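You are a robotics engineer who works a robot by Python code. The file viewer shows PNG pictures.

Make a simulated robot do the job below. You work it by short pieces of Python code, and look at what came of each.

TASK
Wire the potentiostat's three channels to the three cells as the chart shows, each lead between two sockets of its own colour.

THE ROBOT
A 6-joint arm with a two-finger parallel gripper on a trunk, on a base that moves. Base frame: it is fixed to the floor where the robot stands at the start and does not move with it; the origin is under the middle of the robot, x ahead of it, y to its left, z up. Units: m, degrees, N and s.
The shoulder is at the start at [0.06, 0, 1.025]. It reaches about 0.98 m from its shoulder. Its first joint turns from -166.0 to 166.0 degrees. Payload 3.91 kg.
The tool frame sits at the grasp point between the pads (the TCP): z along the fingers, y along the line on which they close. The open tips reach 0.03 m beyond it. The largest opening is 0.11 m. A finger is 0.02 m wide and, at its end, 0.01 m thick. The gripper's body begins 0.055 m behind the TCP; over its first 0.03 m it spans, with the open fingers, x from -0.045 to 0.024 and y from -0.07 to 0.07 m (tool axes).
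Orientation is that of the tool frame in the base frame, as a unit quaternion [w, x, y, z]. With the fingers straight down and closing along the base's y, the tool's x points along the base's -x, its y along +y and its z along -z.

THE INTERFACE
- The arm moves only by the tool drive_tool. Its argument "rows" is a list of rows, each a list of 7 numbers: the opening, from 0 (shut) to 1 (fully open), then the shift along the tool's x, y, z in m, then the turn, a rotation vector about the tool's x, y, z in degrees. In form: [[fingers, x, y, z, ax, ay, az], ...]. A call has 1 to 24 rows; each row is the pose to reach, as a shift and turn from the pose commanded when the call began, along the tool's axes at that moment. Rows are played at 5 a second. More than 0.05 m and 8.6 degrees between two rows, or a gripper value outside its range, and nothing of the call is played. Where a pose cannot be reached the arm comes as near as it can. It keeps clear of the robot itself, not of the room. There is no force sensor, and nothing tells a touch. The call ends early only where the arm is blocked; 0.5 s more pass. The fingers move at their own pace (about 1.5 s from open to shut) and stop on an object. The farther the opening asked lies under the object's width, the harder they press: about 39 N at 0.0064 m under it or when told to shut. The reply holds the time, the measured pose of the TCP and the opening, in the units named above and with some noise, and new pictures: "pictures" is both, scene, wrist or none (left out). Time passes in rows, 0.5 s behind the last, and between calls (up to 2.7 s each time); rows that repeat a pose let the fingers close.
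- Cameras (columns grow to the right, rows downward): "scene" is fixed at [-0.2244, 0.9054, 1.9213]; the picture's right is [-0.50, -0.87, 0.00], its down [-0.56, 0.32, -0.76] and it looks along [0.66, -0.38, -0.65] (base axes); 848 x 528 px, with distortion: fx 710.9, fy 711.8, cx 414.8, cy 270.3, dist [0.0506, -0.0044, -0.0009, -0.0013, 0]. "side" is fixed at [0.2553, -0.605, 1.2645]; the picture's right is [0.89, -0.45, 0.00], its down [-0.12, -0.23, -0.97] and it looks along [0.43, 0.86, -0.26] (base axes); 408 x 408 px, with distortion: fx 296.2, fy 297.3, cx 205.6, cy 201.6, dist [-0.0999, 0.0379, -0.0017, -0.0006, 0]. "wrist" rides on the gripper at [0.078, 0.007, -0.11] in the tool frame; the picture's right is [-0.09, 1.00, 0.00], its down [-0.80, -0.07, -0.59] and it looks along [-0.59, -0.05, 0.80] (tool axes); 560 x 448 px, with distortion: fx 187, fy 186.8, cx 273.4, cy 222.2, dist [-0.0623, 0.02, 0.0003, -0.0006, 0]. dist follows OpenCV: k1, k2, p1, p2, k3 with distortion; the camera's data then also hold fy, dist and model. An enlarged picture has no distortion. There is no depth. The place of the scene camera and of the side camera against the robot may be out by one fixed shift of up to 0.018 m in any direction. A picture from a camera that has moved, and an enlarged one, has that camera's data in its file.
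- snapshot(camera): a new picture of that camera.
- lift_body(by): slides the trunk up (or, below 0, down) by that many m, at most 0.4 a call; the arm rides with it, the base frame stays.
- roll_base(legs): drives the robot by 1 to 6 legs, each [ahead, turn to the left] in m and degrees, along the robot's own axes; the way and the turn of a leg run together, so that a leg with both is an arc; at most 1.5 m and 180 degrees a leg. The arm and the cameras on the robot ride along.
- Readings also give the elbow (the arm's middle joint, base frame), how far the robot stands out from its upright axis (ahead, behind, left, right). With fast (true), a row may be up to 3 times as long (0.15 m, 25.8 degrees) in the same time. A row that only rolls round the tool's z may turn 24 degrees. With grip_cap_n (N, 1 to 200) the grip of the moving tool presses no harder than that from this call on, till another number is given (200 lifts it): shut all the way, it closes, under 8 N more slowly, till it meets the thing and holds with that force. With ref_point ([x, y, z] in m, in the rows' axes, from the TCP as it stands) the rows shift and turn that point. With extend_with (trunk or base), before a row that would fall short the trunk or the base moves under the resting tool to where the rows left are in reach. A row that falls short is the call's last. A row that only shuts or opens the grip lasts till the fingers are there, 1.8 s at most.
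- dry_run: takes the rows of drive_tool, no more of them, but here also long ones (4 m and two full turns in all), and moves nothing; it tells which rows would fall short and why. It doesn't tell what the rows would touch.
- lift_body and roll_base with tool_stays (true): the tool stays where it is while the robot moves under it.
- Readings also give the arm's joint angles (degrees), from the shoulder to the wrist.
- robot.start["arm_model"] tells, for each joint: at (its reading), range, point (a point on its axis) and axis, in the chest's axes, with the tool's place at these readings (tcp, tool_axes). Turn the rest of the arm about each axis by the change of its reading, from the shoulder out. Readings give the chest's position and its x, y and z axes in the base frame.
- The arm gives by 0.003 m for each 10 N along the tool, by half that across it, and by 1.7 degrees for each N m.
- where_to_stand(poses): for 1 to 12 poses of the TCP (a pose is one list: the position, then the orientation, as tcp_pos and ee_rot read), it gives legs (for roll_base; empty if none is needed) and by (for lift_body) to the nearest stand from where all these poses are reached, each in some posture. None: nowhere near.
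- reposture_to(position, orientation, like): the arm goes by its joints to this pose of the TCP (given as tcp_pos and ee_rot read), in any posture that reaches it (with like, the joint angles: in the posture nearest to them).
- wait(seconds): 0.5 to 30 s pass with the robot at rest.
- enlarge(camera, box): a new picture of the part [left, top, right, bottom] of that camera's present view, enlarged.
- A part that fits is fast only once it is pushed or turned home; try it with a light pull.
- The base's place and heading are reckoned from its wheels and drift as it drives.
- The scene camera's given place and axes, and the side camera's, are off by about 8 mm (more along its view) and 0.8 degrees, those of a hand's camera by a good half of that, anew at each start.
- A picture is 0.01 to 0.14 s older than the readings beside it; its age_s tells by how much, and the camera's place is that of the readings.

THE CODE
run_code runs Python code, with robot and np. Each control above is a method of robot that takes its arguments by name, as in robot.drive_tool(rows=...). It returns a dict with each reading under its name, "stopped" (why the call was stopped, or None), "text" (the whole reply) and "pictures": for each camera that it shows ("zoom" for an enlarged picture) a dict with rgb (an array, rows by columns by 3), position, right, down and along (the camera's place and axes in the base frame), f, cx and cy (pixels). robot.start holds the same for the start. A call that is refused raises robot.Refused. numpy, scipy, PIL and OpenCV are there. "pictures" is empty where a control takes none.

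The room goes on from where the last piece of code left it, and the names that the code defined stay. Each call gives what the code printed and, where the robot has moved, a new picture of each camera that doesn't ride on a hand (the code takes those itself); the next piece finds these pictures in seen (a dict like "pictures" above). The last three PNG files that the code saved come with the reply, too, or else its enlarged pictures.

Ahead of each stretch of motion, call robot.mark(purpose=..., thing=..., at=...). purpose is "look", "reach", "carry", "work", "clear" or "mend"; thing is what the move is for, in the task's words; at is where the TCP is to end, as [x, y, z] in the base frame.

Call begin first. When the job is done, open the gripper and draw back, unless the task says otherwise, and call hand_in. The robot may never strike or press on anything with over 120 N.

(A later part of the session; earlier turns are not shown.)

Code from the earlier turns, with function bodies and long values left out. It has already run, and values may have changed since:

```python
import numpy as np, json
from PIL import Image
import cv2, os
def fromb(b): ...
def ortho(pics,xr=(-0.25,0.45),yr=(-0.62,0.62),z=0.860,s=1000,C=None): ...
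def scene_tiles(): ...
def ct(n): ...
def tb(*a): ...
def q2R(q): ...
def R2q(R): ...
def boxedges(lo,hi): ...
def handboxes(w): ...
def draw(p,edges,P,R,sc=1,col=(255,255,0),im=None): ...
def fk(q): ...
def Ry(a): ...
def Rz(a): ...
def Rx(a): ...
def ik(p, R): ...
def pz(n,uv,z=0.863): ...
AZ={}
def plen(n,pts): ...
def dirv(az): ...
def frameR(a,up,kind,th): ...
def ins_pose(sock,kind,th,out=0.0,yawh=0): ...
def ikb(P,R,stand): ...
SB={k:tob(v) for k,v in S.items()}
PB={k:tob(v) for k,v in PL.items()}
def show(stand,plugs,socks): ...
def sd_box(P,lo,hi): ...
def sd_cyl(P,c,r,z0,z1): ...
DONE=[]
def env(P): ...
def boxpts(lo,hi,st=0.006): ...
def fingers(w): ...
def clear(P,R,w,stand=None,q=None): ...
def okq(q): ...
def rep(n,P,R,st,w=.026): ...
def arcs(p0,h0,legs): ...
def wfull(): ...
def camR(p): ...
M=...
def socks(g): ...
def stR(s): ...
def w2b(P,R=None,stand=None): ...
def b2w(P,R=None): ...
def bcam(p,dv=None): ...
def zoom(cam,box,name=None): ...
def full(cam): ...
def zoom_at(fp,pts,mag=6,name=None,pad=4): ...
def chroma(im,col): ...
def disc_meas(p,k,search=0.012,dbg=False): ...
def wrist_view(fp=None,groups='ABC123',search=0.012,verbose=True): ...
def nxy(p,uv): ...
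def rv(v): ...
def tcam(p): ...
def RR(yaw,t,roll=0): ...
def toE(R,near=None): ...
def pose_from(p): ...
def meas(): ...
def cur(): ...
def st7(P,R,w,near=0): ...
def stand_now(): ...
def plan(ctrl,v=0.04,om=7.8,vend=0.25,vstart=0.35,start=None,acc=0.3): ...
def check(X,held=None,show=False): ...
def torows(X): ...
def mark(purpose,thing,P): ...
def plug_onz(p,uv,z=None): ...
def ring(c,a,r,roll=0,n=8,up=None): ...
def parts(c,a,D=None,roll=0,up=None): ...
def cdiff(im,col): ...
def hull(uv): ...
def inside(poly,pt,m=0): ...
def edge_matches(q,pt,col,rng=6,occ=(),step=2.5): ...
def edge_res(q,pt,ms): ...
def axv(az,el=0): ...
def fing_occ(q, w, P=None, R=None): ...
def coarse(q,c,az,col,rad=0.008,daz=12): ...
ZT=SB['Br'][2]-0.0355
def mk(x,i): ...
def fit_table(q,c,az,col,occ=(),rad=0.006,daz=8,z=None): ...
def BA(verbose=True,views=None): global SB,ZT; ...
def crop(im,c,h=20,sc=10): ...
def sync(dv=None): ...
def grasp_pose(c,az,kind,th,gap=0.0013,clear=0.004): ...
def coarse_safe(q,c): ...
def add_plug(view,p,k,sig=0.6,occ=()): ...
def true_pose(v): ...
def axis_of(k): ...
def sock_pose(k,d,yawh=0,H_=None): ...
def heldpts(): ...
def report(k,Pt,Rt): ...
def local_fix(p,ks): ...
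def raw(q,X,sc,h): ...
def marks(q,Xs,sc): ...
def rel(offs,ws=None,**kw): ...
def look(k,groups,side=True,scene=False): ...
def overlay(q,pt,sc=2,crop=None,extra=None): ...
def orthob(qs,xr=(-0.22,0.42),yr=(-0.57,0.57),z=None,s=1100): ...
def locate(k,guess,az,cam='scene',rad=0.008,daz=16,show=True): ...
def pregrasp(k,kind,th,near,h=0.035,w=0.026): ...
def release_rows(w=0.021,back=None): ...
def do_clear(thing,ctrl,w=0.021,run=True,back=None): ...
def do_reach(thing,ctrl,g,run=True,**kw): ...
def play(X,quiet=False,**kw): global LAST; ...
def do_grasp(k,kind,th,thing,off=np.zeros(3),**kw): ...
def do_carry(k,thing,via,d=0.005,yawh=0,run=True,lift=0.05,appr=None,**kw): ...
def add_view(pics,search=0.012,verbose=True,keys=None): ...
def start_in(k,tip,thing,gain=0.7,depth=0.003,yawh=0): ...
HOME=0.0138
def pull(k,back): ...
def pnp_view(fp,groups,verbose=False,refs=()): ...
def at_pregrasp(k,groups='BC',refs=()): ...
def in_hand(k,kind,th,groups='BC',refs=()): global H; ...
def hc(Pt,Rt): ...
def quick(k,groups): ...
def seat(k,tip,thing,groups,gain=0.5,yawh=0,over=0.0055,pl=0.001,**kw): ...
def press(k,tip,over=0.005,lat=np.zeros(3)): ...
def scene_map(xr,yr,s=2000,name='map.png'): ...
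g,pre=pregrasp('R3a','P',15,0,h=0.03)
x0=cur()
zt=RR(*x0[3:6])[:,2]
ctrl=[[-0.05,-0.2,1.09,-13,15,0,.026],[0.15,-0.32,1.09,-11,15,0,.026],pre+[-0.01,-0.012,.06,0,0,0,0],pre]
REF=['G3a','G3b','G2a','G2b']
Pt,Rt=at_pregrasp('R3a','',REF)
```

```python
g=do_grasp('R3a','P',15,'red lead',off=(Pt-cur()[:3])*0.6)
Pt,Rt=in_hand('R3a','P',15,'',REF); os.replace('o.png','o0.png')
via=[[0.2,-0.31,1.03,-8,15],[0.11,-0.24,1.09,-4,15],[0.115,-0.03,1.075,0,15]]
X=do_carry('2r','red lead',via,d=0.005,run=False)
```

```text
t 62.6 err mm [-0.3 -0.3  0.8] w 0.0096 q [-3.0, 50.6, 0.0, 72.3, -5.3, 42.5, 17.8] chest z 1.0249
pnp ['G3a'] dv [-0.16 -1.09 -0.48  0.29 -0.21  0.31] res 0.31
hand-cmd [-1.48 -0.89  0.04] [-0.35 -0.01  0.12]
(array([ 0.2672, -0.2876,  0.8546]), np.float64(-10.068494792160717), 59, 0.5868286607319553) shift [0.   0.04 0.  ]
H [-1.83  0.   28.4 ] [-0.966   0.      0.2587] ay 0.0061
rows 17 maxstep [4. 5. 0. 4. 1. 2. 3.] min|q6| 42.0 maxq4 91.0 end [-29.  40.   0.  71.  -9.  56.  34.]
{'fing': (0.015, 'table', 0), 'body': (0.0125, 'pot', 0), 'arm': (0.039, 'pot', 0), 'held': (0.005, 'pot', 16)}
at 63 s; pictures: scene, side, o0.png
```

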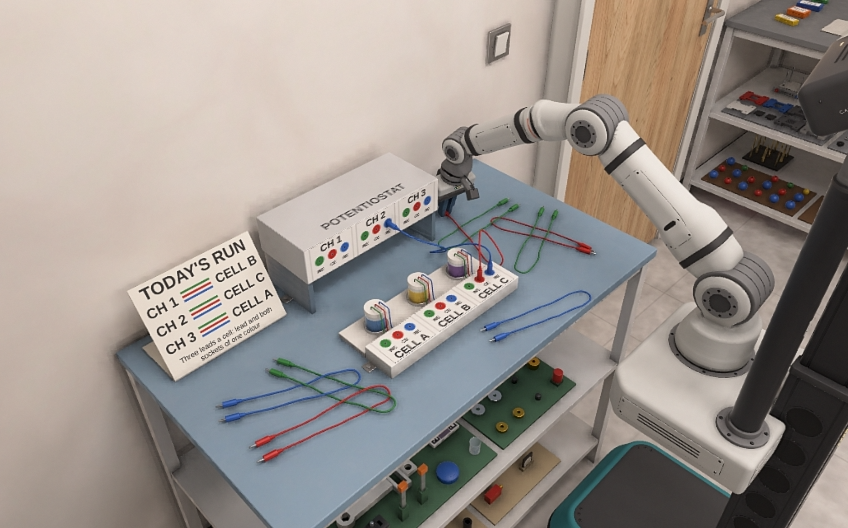

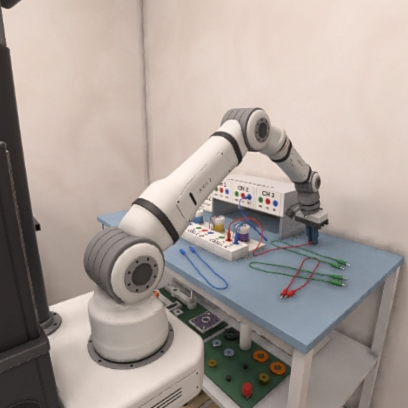

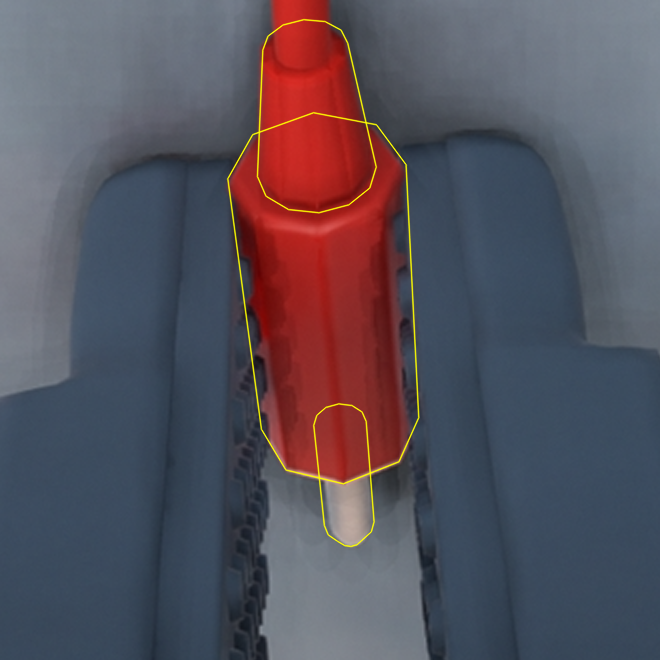

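```python
X=do_carry('2r','red lead',via,d=0.005)
Pt,Rt,tip=look('2r','123',scene=True); hc(Pt,Rt)
```

```text
rows 17 maxstep [4. 5. 0. 4. 1. 2. 3.] min|q6| 42.0 maxq4 91.0 end [-29.  40.   0.  71.  -9.  56.  34.]
{'fing': (0.015, 'table', 0), 'body': (0.0125, 'pot', 0), 'arm': (0.039, 'pot', 0), 'held': (0.005, 'pot', 16)}
t 66.5 err mm [-1.1 -0.9  2. ] w 0.0096 q [-28.9, 40.1, 0.0, 70.7, -9.1, 56.1, 34.3] chest z 1.0248
pnp ['1g', '1r', '1b', '2g', '3g', '3r', '3b'] dv [ 0.32 -0.56 -0.31  0.12 -0.31 -1.3 ] res 0.18
2r tip-socket mm [-5.85 -0.84  0.81] axis [ 1.     -0.0063  0.0039]
side shift px [0.44 0.23] 4
scene shift px [ 0.16 -0.27] 3
   hand-cmd [-0.95 -0.62  0.67] [-0.36  0.22  0.02]
at 66 s; pictures: scene, side, o.png
```

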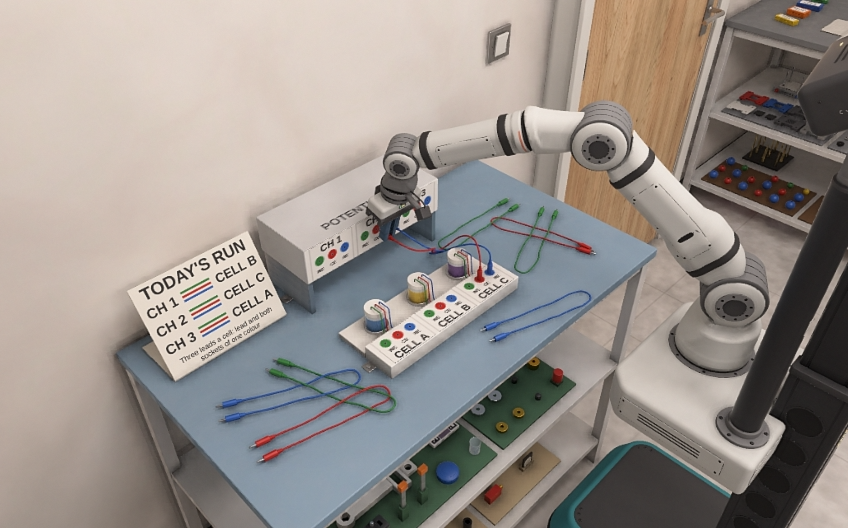

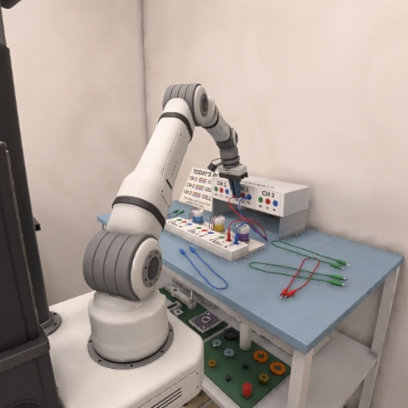

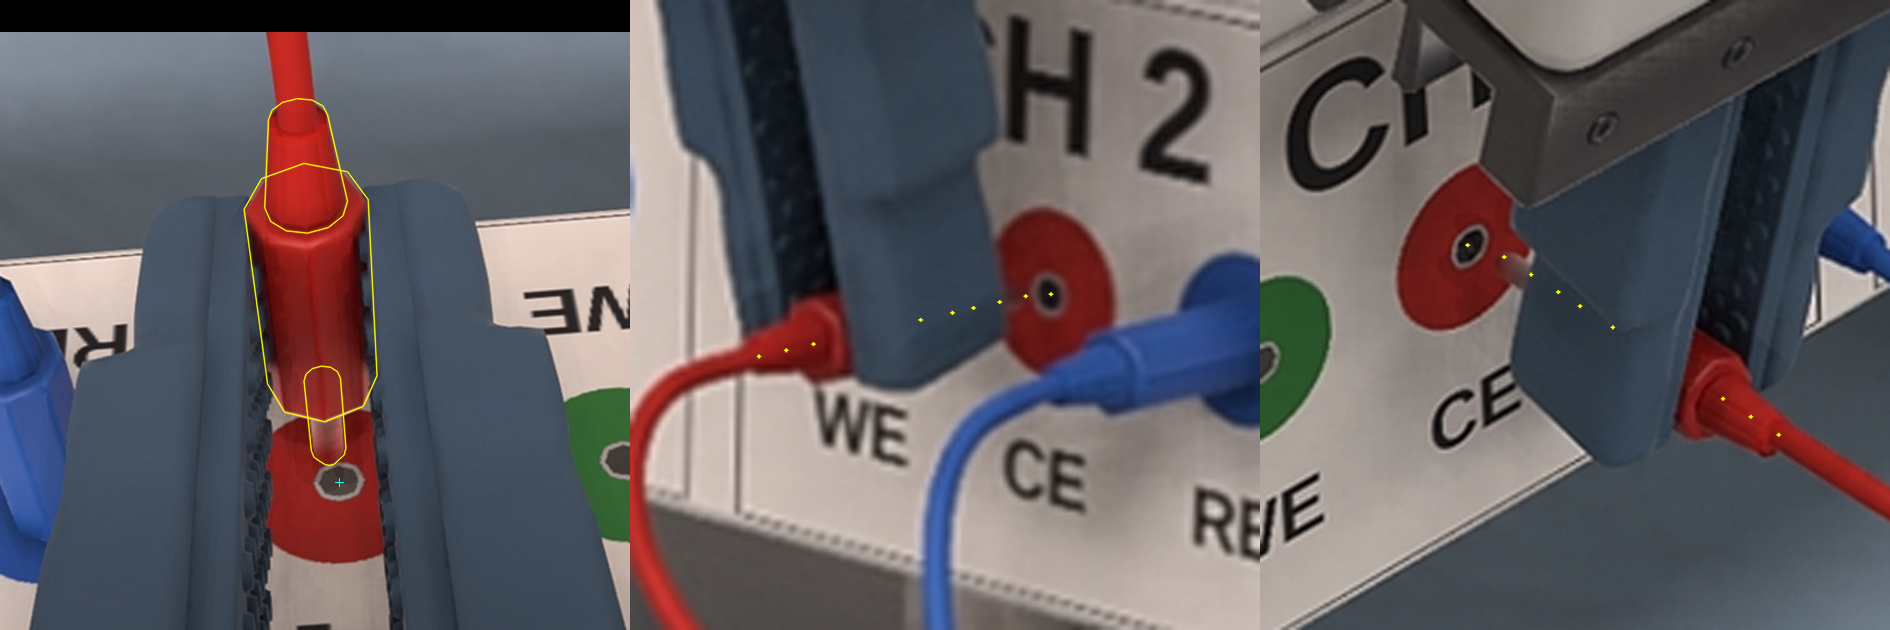

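```python
def seat(k,tip,thing,groups,gain=0.8,yawh=0,over=0.005,pl=0.0012,**kw):
    ax=axis_of(k); Pt,Rt,_=quick(k,groups); of=Pt-cur()[:3]
    start_in(k,tip,thing,gain,depth=0.0038,yawh=yawh)
    Pt,Rt,tip=quick(k,groups); e=tip-SB[k]; d=e@ax; o0=hc(Pt,Rt); lat=e-ax*d
    if d<0.0015 or np.linalg.norm(lat)>0.0011:
        print('NOT IN'); return look(k,groups,**kw)
    press(k,tip,over,lat=-lat*0.5)
    Pt,Rt,tip=quick(k,groups); d=(tip-SB[k])@ax; o1=hc(Pt,Rt)
    if d<HOME-0.00035:
        print('NOT HOME'); return look(k,groups,**kw)
    neutral=max(o0@ax,of@ax,-0.0005)
    pull(k,-(o1@ax-neutral)+pl)
    Pt,Rt,tip=look(k,groups,**kw); hc(Pt,Rt)
    if (tip-SB[k])@ax>HOME-0.0004: DONE.append(k); print('SEATED',k)
    return Pt,Rt,tip
Pt,Rt,tip=seat('2r',tip,'red lead','123')
scene_map((-0.12,0.34),(-0.54,-0.1),1800)
```

```text
pnp ['1g', '1r', '1b', '2g', '3g', '3r', '3b'] dv [ 0.32 -0.56 -0.31  0.13 -0.3  -1.3 ] res 0.17
2r tip-socket mm [-5.85 -0.84  0.81] axis [ 1.     -0.0063  0.0039]
t 67.6 err mm [-2.2 -0.6  2. ] w 0.0096 q [-28.6, 41.8, 0.0, 67.9, -8.9, 57.6, 33.7] chest z 1.0248
pnp ['1g', '1r', '1b', '2g', '3g', '3r', '3b'] dv [-0.43  0.54 -0.31 -0.2   0.35 -0.67] res 0.20
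2r tip-socket mm [ 3.73  0.04 -0.09] axis [ 1.     -0.008  -0.0008]
   hand-cmd [-0.89 -0.3   0.58] [-0.46 -0.04 -0.1 ]
t 68.9 err mm [-4.8  0.7 -0. ] w 0.0096 q [-28.0, 43.8, 0.0, 64.1, -8.1, 59.8, 32.5] chest z 1.0257
pnp ['1g', '1r', '1b', '2g', '3g', '3r', '3b'] dv [-0.01  0.07  0.16  0.03  0.93 -0.18] res 0.23
2r tip-socket mm [13.84  0.01 -0.14] axis [ 0.9999 -0.0068 -0.0108]
   hand-cmd [-5.58 -0.35  0.85] [-0.39 -0.62 -0.11]
t 69.6 err mm [ 1.1  0.6 -0.4] w 0.0096 q [-28.1, 43.1, 0.0, 65.4, -8.6, 58.4, 33.0] chest z 1.0242
pnp ['1g', '1r', '1b', '2g', '3g', '3r', '3b'] dv [ 0.15 -0.24  1.31  0.03 -1.02  0.65] res 0.33
2r tip-socket mm [13.84 -0.03 -0.05] axis [ 1.     -0.0068  0.0018]
side shift px [0.44 0.25] 4
   hand-cmd [ 0.36 -0.46  0.49] [-0.39  0.1   0.04]
SEATED 2r
at 70 s; pictures: scene, side, o.png, map.png
```

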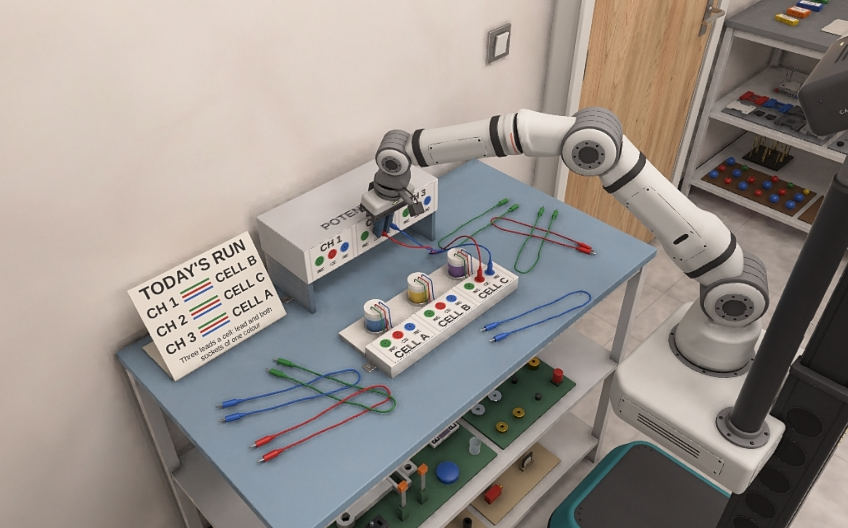

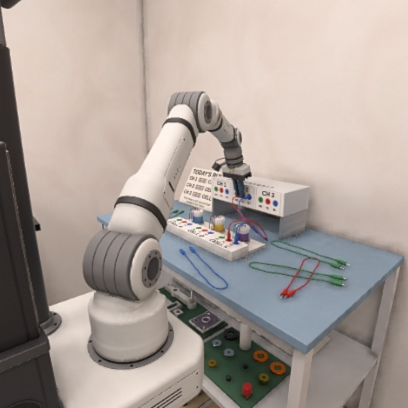

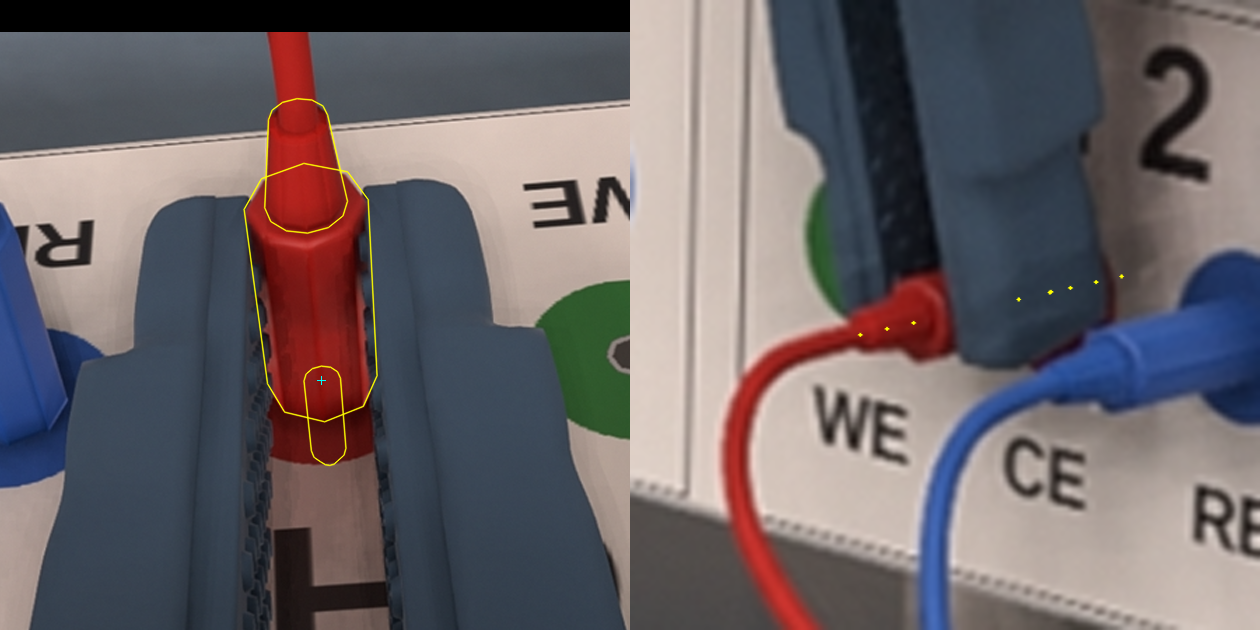

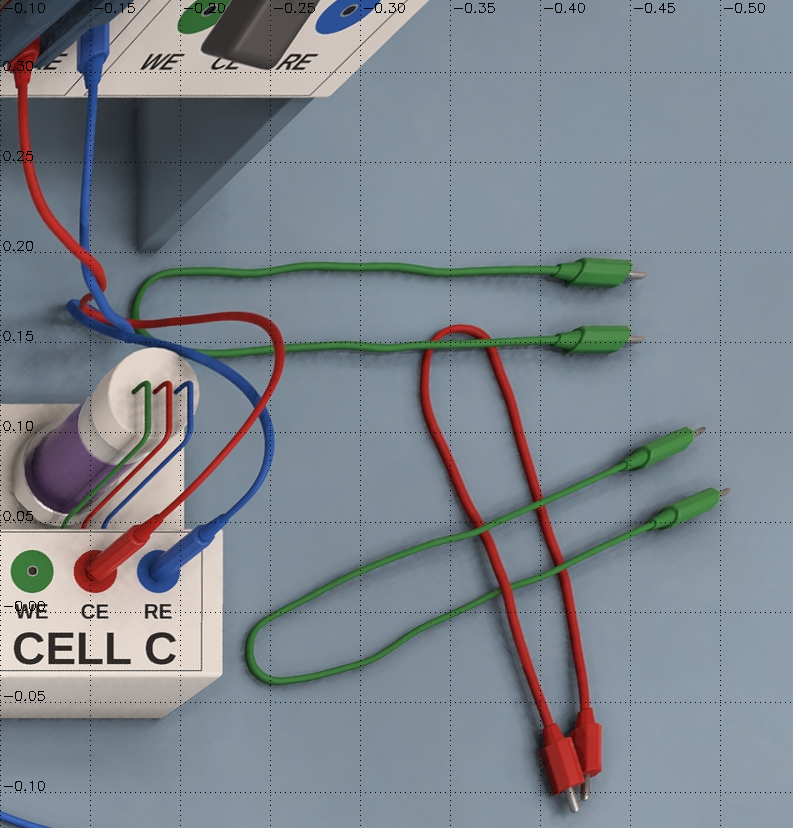

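```python
for k in ['G3a','G3b','G2a','G2b']:
    old=PB[k].copy(); locate(k,PB[k],AZ[k],show=False,rad=0.004,daz=4); print(((PB[k]-old)*1e3).round(1))
g,pre=pregrasp('G3b','C',40,90,h=0.03)
x0=cur()
do_clear('red lead',[x0+[-0.012,0,.035,0,0,0,.021],[0.14,-0.05,1.085,6,9,0,.026]])
ctrl=[[0.12,-0.25,1.09,35,-8,0,.026],[0.145,-0.42,1.02,80,-32,0,.026],pre+[0,-0.005,.035,0,0,0,0],pre]
do_reach('green lead',ctrl,g,vend=0.15,run=False)
```

```text
G3a scene (array([ 0.1888, -0.4319,  0.8546]), np.float64(-92.93163654793), 52, 0.3300236044917916)
[-0.  -0.1  0. ]
G3b scene (array([ 0.1518, -0.4311,  0.8546]), np.float64(-88.81051124676037), 53, 0.39599048457765845)
[-0.  0.  0.]
G2a scene (array([ 0.0907, -0.4665,  0.8546]), np.float64(-66.25084592416762), 45, 0.3228628125580129)
[-0.  0.  0.]
G2b scene (array([ 0.0574, -0.481 ,  0.8546]), np.float64(-66.57611854442806), 43, 0.44936434625642485)
[-0.1  0.1  0. ]
rows 6 maxstep [1. 3. 0. 1. 2. 3. 4.] min|q6| 58.0 maxq4 69.0 end [-25.  34.   0.  69.  -3.  68.  20.]
{'fing': (0.0028, '2r', 0), 'body': (0.044, 'pot', 0), 'arm': (0.1305, 'pot', 0)}
t 71.8 err mm [ 1.4 -0.1  0.1] w 0.0259 q [-24.5, 34.1, 0.0, 68.9, -3.2, 68.5, 20.6] chest z 1.0241
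rows 16 maxstep [ 3.  2.  0.  4.  6.  5. 10.] min|q6| 61.0 maxq4 88.0 end [ -3.  44.   0.  88. -47.  61. -59.]
{'fing': (0.0313, 'table', 15), 'body': (0.0739, 'table', 15), 'arm': (0.0424, 'pot', 15)}
at 72 s; pictures: scene, side, 419_zoom.png, 421_zoom.png, 423_zoom.png
```

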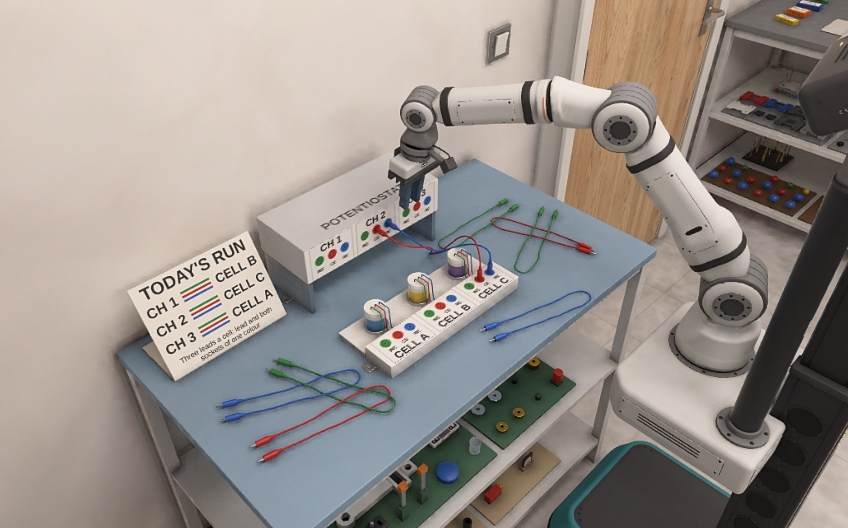

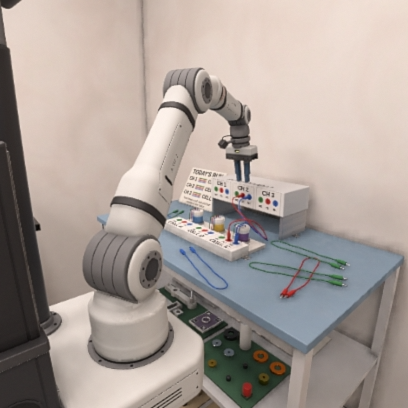

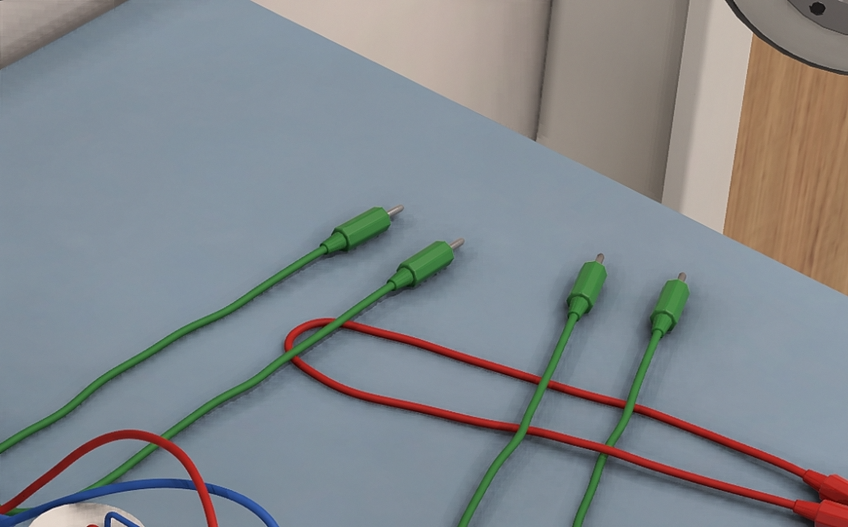

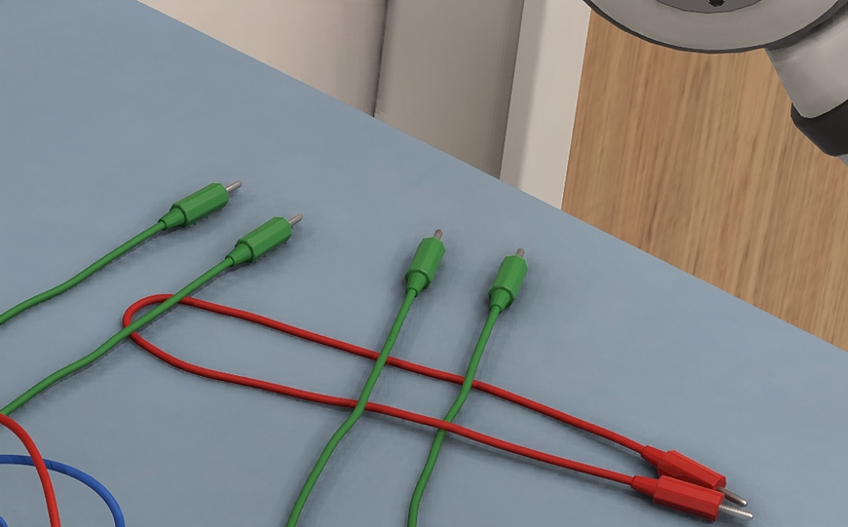

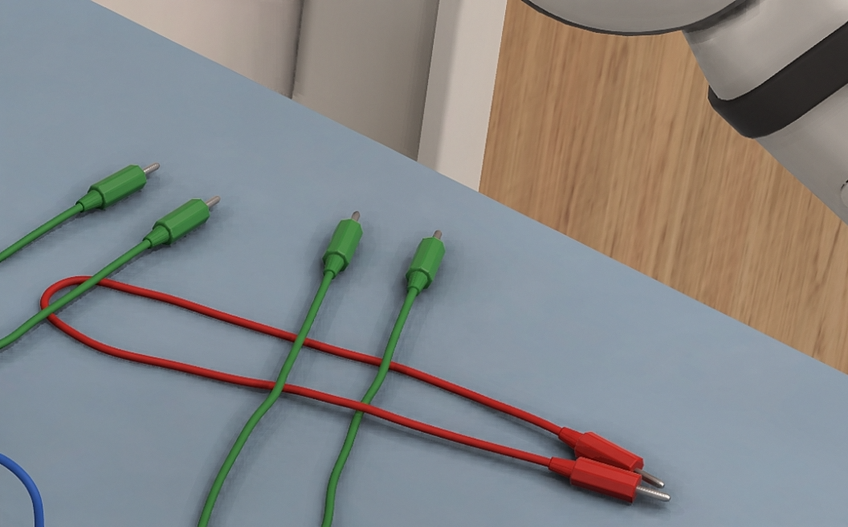

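```python
do_reach('green lead',ctrl,g,vend=0.15)
REF=['G3a','G2a','G2b']
Pt,Rt=at_pregrasp('G3b','',REF); os.replace('o.png','o0.png')
g=do_grasp('G3b','C',40,'green lead',off=(Pt-cur()[:3])*0.7)
Pt,Rt=in_hand('G3b','C',40,'',REF)
via=[[0.13,-0.39,1.0,70,-20],[0.10,-0.2,1.09,25,20],[0.03,-0.08,1.06,-10,45]]
X=do_carry('Cg','green lead',via,d=0.005,yawh=-15,run=False)
```

```text
rows 16 maxstep [ 3.  2.  0.  4.  6.  5. 10.] min|q6| 61.0 maxq4 88.0 end [ -3.  44.   0.  88. -47.  61. -59.]
{'fing': (0.0313, 'table', 15), 'body': (0.0739, 'table', 15), 'arm': (0.0424, 'pot', 15)}
t 75.4 err mm [-1.3  0.2  0.2] w 0.0259 q [-2.9, 43.9, 0.0, 88.2, -47.2, 60.5, -58.4] chest z 1.0242
pnp ['G2a', 'G2b'] dv [ 0.42  0.41  0.54 -0.29 -0.01  0.03] res 1.50
G3b (array([ 0.1516, -0.4307,  0.8546]), np.float64(-88.51827639387828), 136, 0.4108761628834975) shift [-0.2  0.4  0. ]
hand-cmd [-2.36  0.49  0.5 ] [-0.23  0.21 -0.08]
t 77.2 err mm [-0.8 -0.6  0.6] w 0.0098 q [-2.9, 46.7, 0.0, 88.3, -48.7, 58.4, -56.1] chest z 1.0242
pnp ['G3a', 'G2a', 'G2b'] dv [-0.93 -0.03 -0.57  0.01 -0.38  0.14] res 1.15
hand-cmd [-1.74  0.21  0.46] [-0.21  0.2  -0.07]
(array([ 0.1515, -0.431 ,  0.8546]), np.float64(-88.7255287940396), 62, 0.321422139897258) shift [-0.07 -0.3   0.  ]
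H [-1.82 -0.04 30.79] [0.7683 0.     0.6401] ay -0.0001
rows 23 maxstep [ 6.  3.  0.  4. 24.  7. 32.] min|q6| 25.0 maxq4 130.0 end [-44.  23.   0. 130. -94.  42. 143.]
{'fing': (0.0143, 'table', 0), 'body': (0.0572, 'table', 0), 'arm': (0.0374, 'pot', 0), 'held': (0.005, 'block', 22)}
at 77 s; pictures: scene, side, w.png, o0.png, o.png
```

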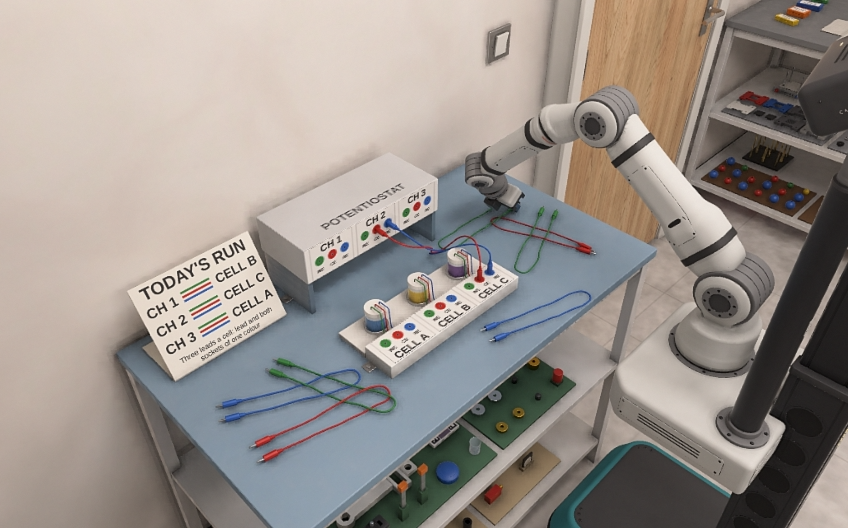

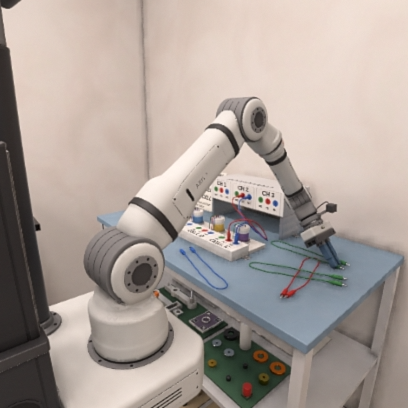

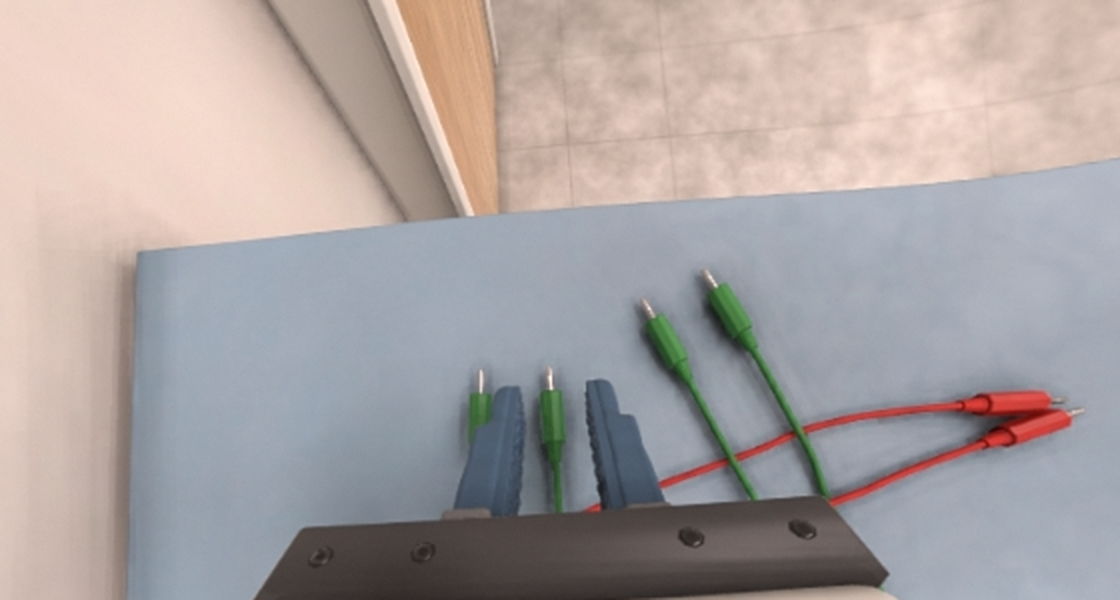

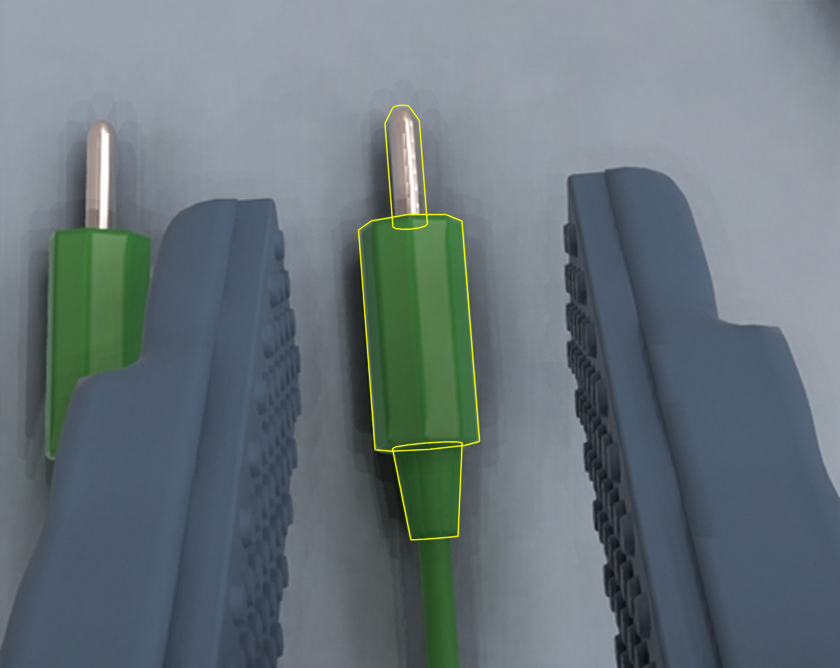

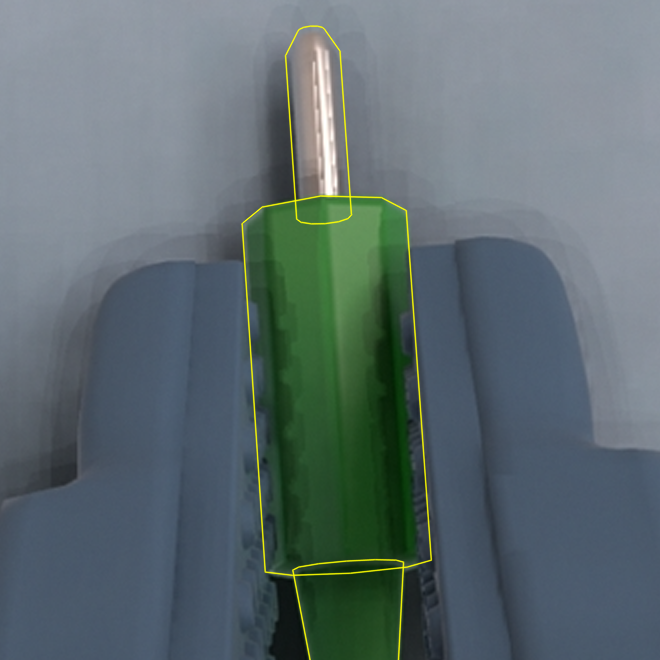

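```python
via=[[0.13,-0.39,1.0,66,-22],[0.10,-0.2,1.09,15,12],[0.03,-0.08,1.06,-13,40]]
X=do_carry('Cg','green lead',via,d=0.005,yawh=-15)
Pt,Rt,tip=look('Cg','ABC123'); hc(Pt,Rt)
def sideview(box=[170,180,400,320]):
    b=zoom('side',box); im=cv2.resize(b['rgb'],None,fx=2.4,fy=2.4,interpolation=cv2.INTER_CUBIC); Image.fromarray(im[170:810]).save('side.png')
sideview()
```

```text
rows 23 maxstep [ 6.  3.  0.  5. 21.  7. 29.] min|q6| 32.0 maxq4 130.0 end [-44.  23.   0. 130. -94.  42. 143.]
{'fing': (0.0143, 'table', 0), 'body': (0.0572, 'table', 0), 'arm': (0.0373, 'pot', 0), 'held': (0.005, 'block', 22)}
t 82.2 err mm [ 1.   0.2 -0.6] w 0.0098 q [-43.8, 23.0, 0.0, 129.7, -94.4, 41.4, 143.5] chest z 1.0241
pnp ['Bg', 'Br', 'Bb', 'Cg', '1g', '1r', '1b'] dv [ 0.61 -0.19 -0.93  0.71 -1.09  0.76] res 0.55
Cg tip-socket mm [-0.78  0.84  4.25] axis [-0.0039  0.004  -1.    ]
side shift px [0.33 0.05] 3
   hand-cmd [-0.6   0.67 -0.63] [-0.04 -0.28  0.16]
at 82 s; pictures: scene, side, o.png, side.png
```

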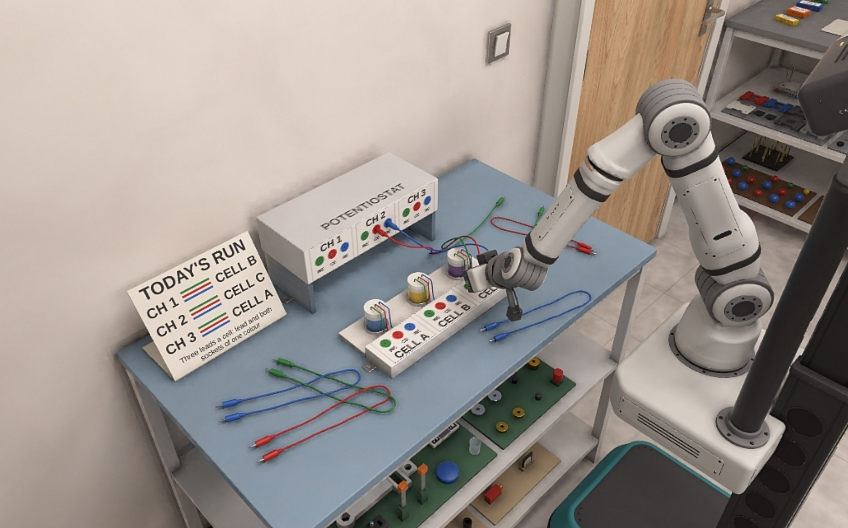

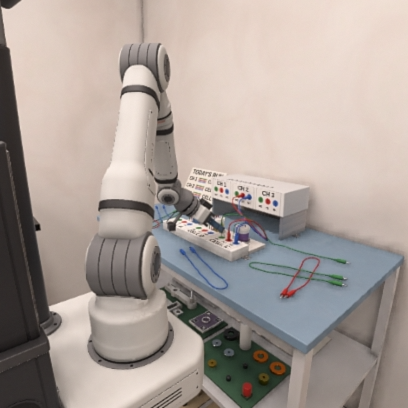

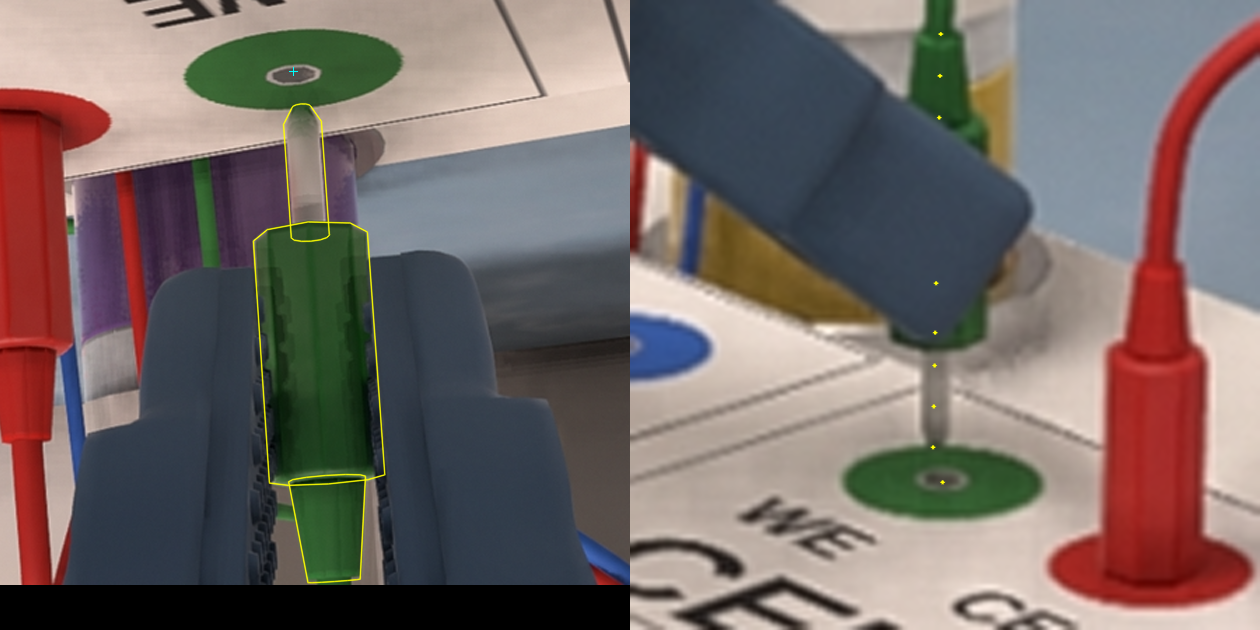

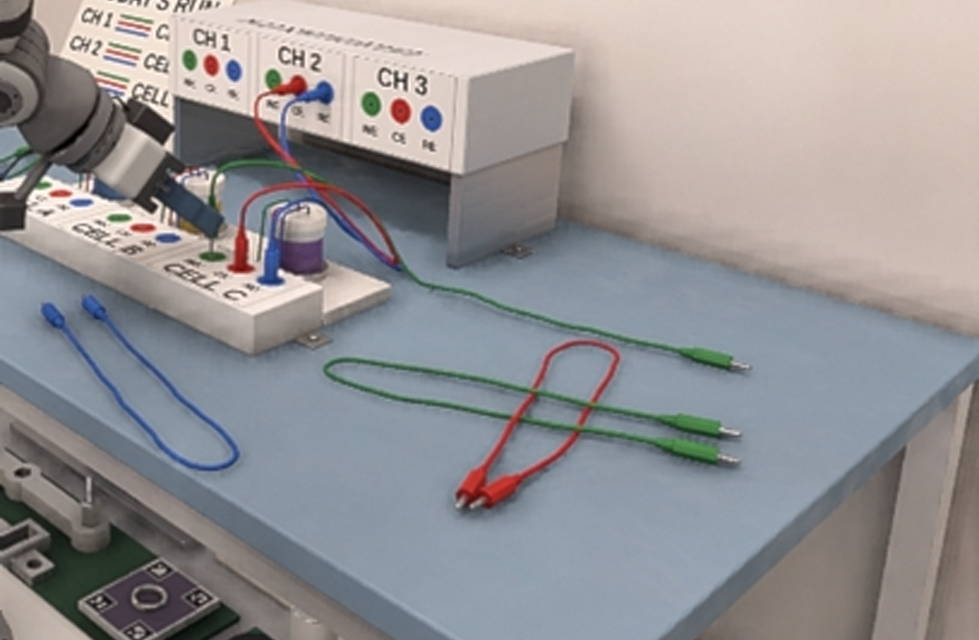

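```python
Pt,Rt,tip=seat('Cg',tip,'green lead','ABC123',gain=0.8,yawh=-15,over=0.005,pl=0.0015)
locate('G3a',PB['G3a'],AZ['G3a'],rad=0.012,daz=16)
```

```text
pnp ['Bg', 'Br', 'Bb', 'Cg', '1g', '1r', '1b'] dv [ 0.61 -0.19 -0.93  0.69 -1.1   0.76] res 0.54
Cg tip-socket mm [-0.78  0.84  4.24] axis [-0.0039  0.004  -1.    ]
t 83.3 err mm [ 1.1 -0.5  1.1] w 0.0097 q [-43.7, 23.9, 0.0, 129.8, -95.6, 41.6, 145.0] chest z 1.0242
pnp ['Bg', 'Br', 'Bb', 'Cg', '1g', '1r', '1b'] dv [-0.09 -1.26 -0.49  0.8   0.09 -1.07] res 0.51
Cg tip-socket mm [-0.17  0.09 -2.22] axis [-0.003   0.0029 -1.    ]
   hand-cmd [-0.66  0.64  0.92] [-0.04 -0.21  0.12]
t 84.6 err mm [-0.6  0.1  5.7] w 0.0097 q [-44.0, 26.0, 0.0, 130.0, -98.5, 42.7, 149.0] chest z 1.0254
pnp ['1g', '1r', '1b'] dv [ 0.11 -1.78 -0.06  0.7   0.12 -1.06] res 0.29
Cg tip-socket mm [  0.18   0.12 -13.89] axis [ 0.0122  0.0017 -0.9999]
   hand-cmd [-1.06  0.84  5.45] [-0.18  0.65  0.28]
t 85.4 err mm [-0.1  0.1 -1.6] w 0.0097 q [-43.8, 25.5, 0.0, 130.0, -97.4, 42.0, 147.7] chest z 1.0246
pnp ['Bg', 'Br', 'Bb', 'Cg', '1g', '1r', '1b'] dv [-1.07  0.35 -1.37 -0.75  1.04  0.9 ] res 0.81
Cg tip-socket mm [ -0.13   0.1  -13.7 ] axis [-0.0005  0.0022 -1.    ]
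side shift px [0.33 0.01] 1
   hand-cmd [-0.8   0.79 -1.64] [-0.17 -0.06  0.11]
SEATED Cg
G3a scene (array([ 0.1956, -0.4268,  0.8546]), np.float64(-75.45638896999324), 46, 0.26971624762447116)
at 85 s; pictures: scene, side, o.png, loc.png
```

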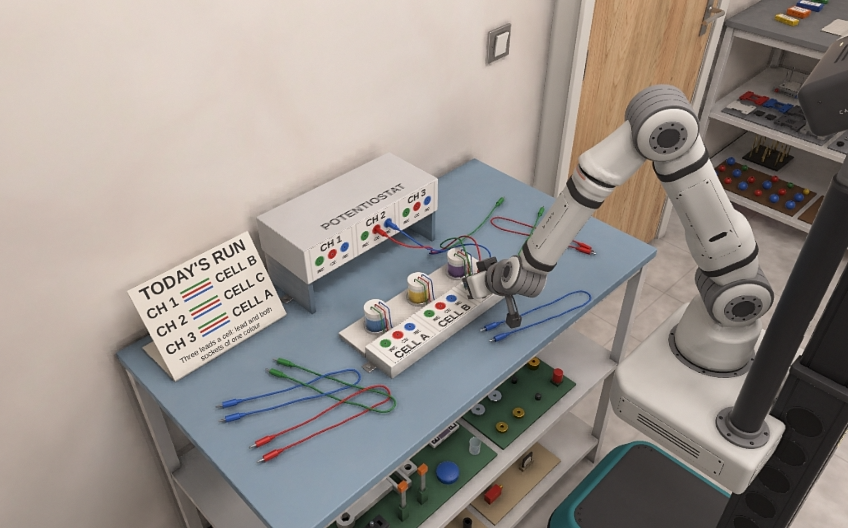

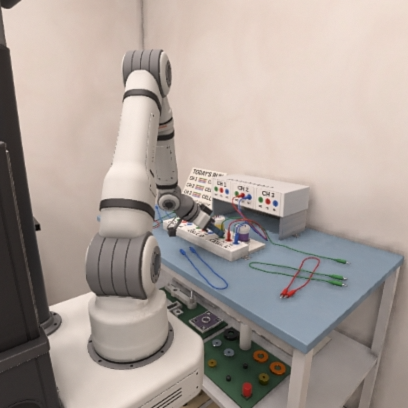

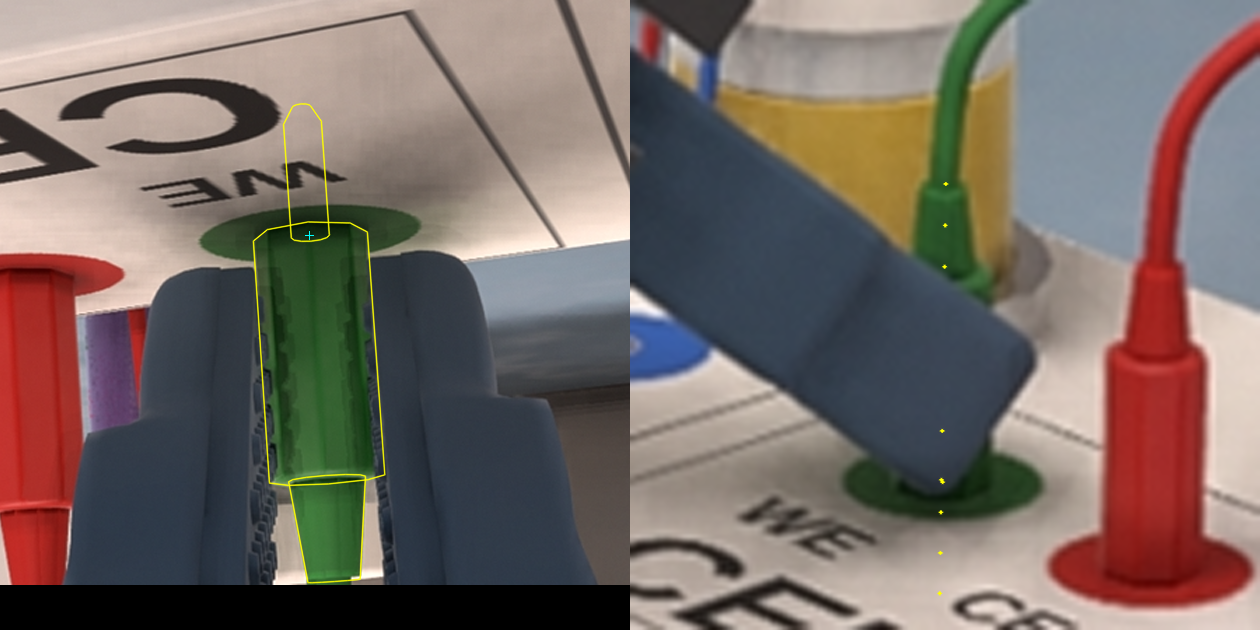

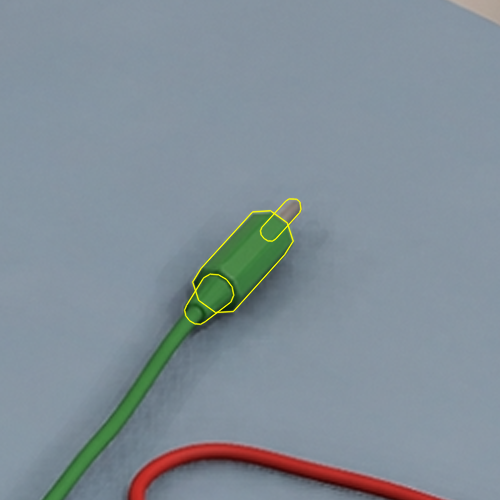

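```python
def clear_cell(thing,end):
    x0=cur(); zt=RR(*x0[3:6])[:,2]
    do_clear(thing,[np.r_[x0[:3]-zt*0.04,x0[3],x0[4]-3,0,.021],np.r_[end,0,.026]])
def clear_pot(thing,end):
    x0=cur(); do_clear(thing,[x0+[-0.012,0,.035,0,0,0,.021],np.r_[end,0,.026]])
def pick(k,kind,th,thing,groups,refs,gain=0.7):
    Pt,Rt=at_pregrasp(k,groups,refs); os.replace('o.png','o0.png')
    g=do_grasp(k,kind,th,thing,off=(Pt-cur()[:3])*gain)
    r=in_hand(k,kind,th,groups,refs)
    a=np.array(Image.open('o0.png'));b=np.array(Image.open('o.png')); Image.fromarray(np.hstack([a[:660,120:720],b[:660]])).save('o.png'); os.remove('o0.png'); return r
g,pre=pregrasp('G3a','P',15,-75,h=0.03)
clear_cell('green lead',[-0.075,-0.11,1.0,-20,26])
do_reach('green lead',[[-0.05,-0.2,1.08,-35,15,0,.026],[0.14,-0.39,1.04,-65,15,0,.026],pre+[-0.005,-0.002,.05,0,0,0,0],pre],g,vend=0.15)
Pt,Rt=pick('G3a','P',15,'green lead','',['G2a','G2b'])
via=[[0.16,-0.38,1.0,-55,15],[0.11,-0.22,1.1,-25,15],[0.11,0.01,1.075,-3,15]]
X=do_carry('2g','green lead',via,d=0.005,run=False)
```

```text
rows 7 maxstep [ 2.  5.  0.  1. 16.  3. 16.] min|q6| 36.0 maxq4 131.0 end [-39.   8.   0. 127. -38.  38.  88.]
{'fing': (0.0027, 'Cg', 1), 'body': (0.05, 'block', 0), 'arm': (0.1356, 'table', 0)}
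t 87.6 err mm [ 0.6 -0.8  0.7] w 0.0288 q [-38.3, 7.8, 0.0, 126.5, -37.4, 37.8, 87.7] chest z 1.0247
rows 16 maxstep [5. 5. 0. 5. 5. 3. 5.] min|q6| 38.0 maxq4 126.0 end [  5.  45.   0.  79. -18.  53.  82.]
{'fing': (0.0313, 'table', 15), 'body': (0.0874, 'pot', 15), 'arm': (0.1264, 'pot', 15)}
t 91.3 err mm [-0.4 -0.9 -1.1] w 0.0255 q [5.0, 44.7, 0.0, 78.9, -17.9, 52.9, 81.9] chest z 1.0247
pnp ['G2a', 'G2b'] dv [-0.   -0.93  0.37  0.37  0.26  0.24] res 1.10
G3a (array([ 0.1956, -0.4266,  0.8546]), np.float64(-76.04680680228566), 121, 0.7032832733020978) shift [-0.   0.2  0. ]
hand-cmd [-1.36  0.74 -0.97] [-0.23 -0.05 -0.06]
t 93.1 err mm [-1.9 -0.5 -0.4] w 0.01 q [5.0, 47.0, 0.0, 79.6, -18.6, 50.3, 83.5] chest z 1.0247
pnp ['G2a', 'G2b'] dv [ 0.25  0.23  0.82 -0.05  0.53 -0.09] res 1.48
hand-cmd [-1.82  0.23 -0.78] [-0.2  -0.08 -0.02]
(array([ 0.1947, -0.4267,  0.8546]), np.float64(-76.30413974443253), 46, 1.0567690623807808) shift [-0.92 -0.09  0.  ]
H [-1.24  0.04 28.02] [-0.9663  0.      0.2575] ay -0.001
rows 19 maxstep [4. 5. 0. 4. 1. 1. 7.] min|q6| 50.0 maxq4 91.0 end [-32.  43.   0.  65.  -9.  59.  36.]
{'fing': (0.0154, 'table', 0), 'body': (0.0487, 'pot', 18), 'arm': (0.1199, 'pot', 0), 'held': (0.005, 'pot', 18)}
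at 93 s; pictures: scene, side, w.png, o.png
```

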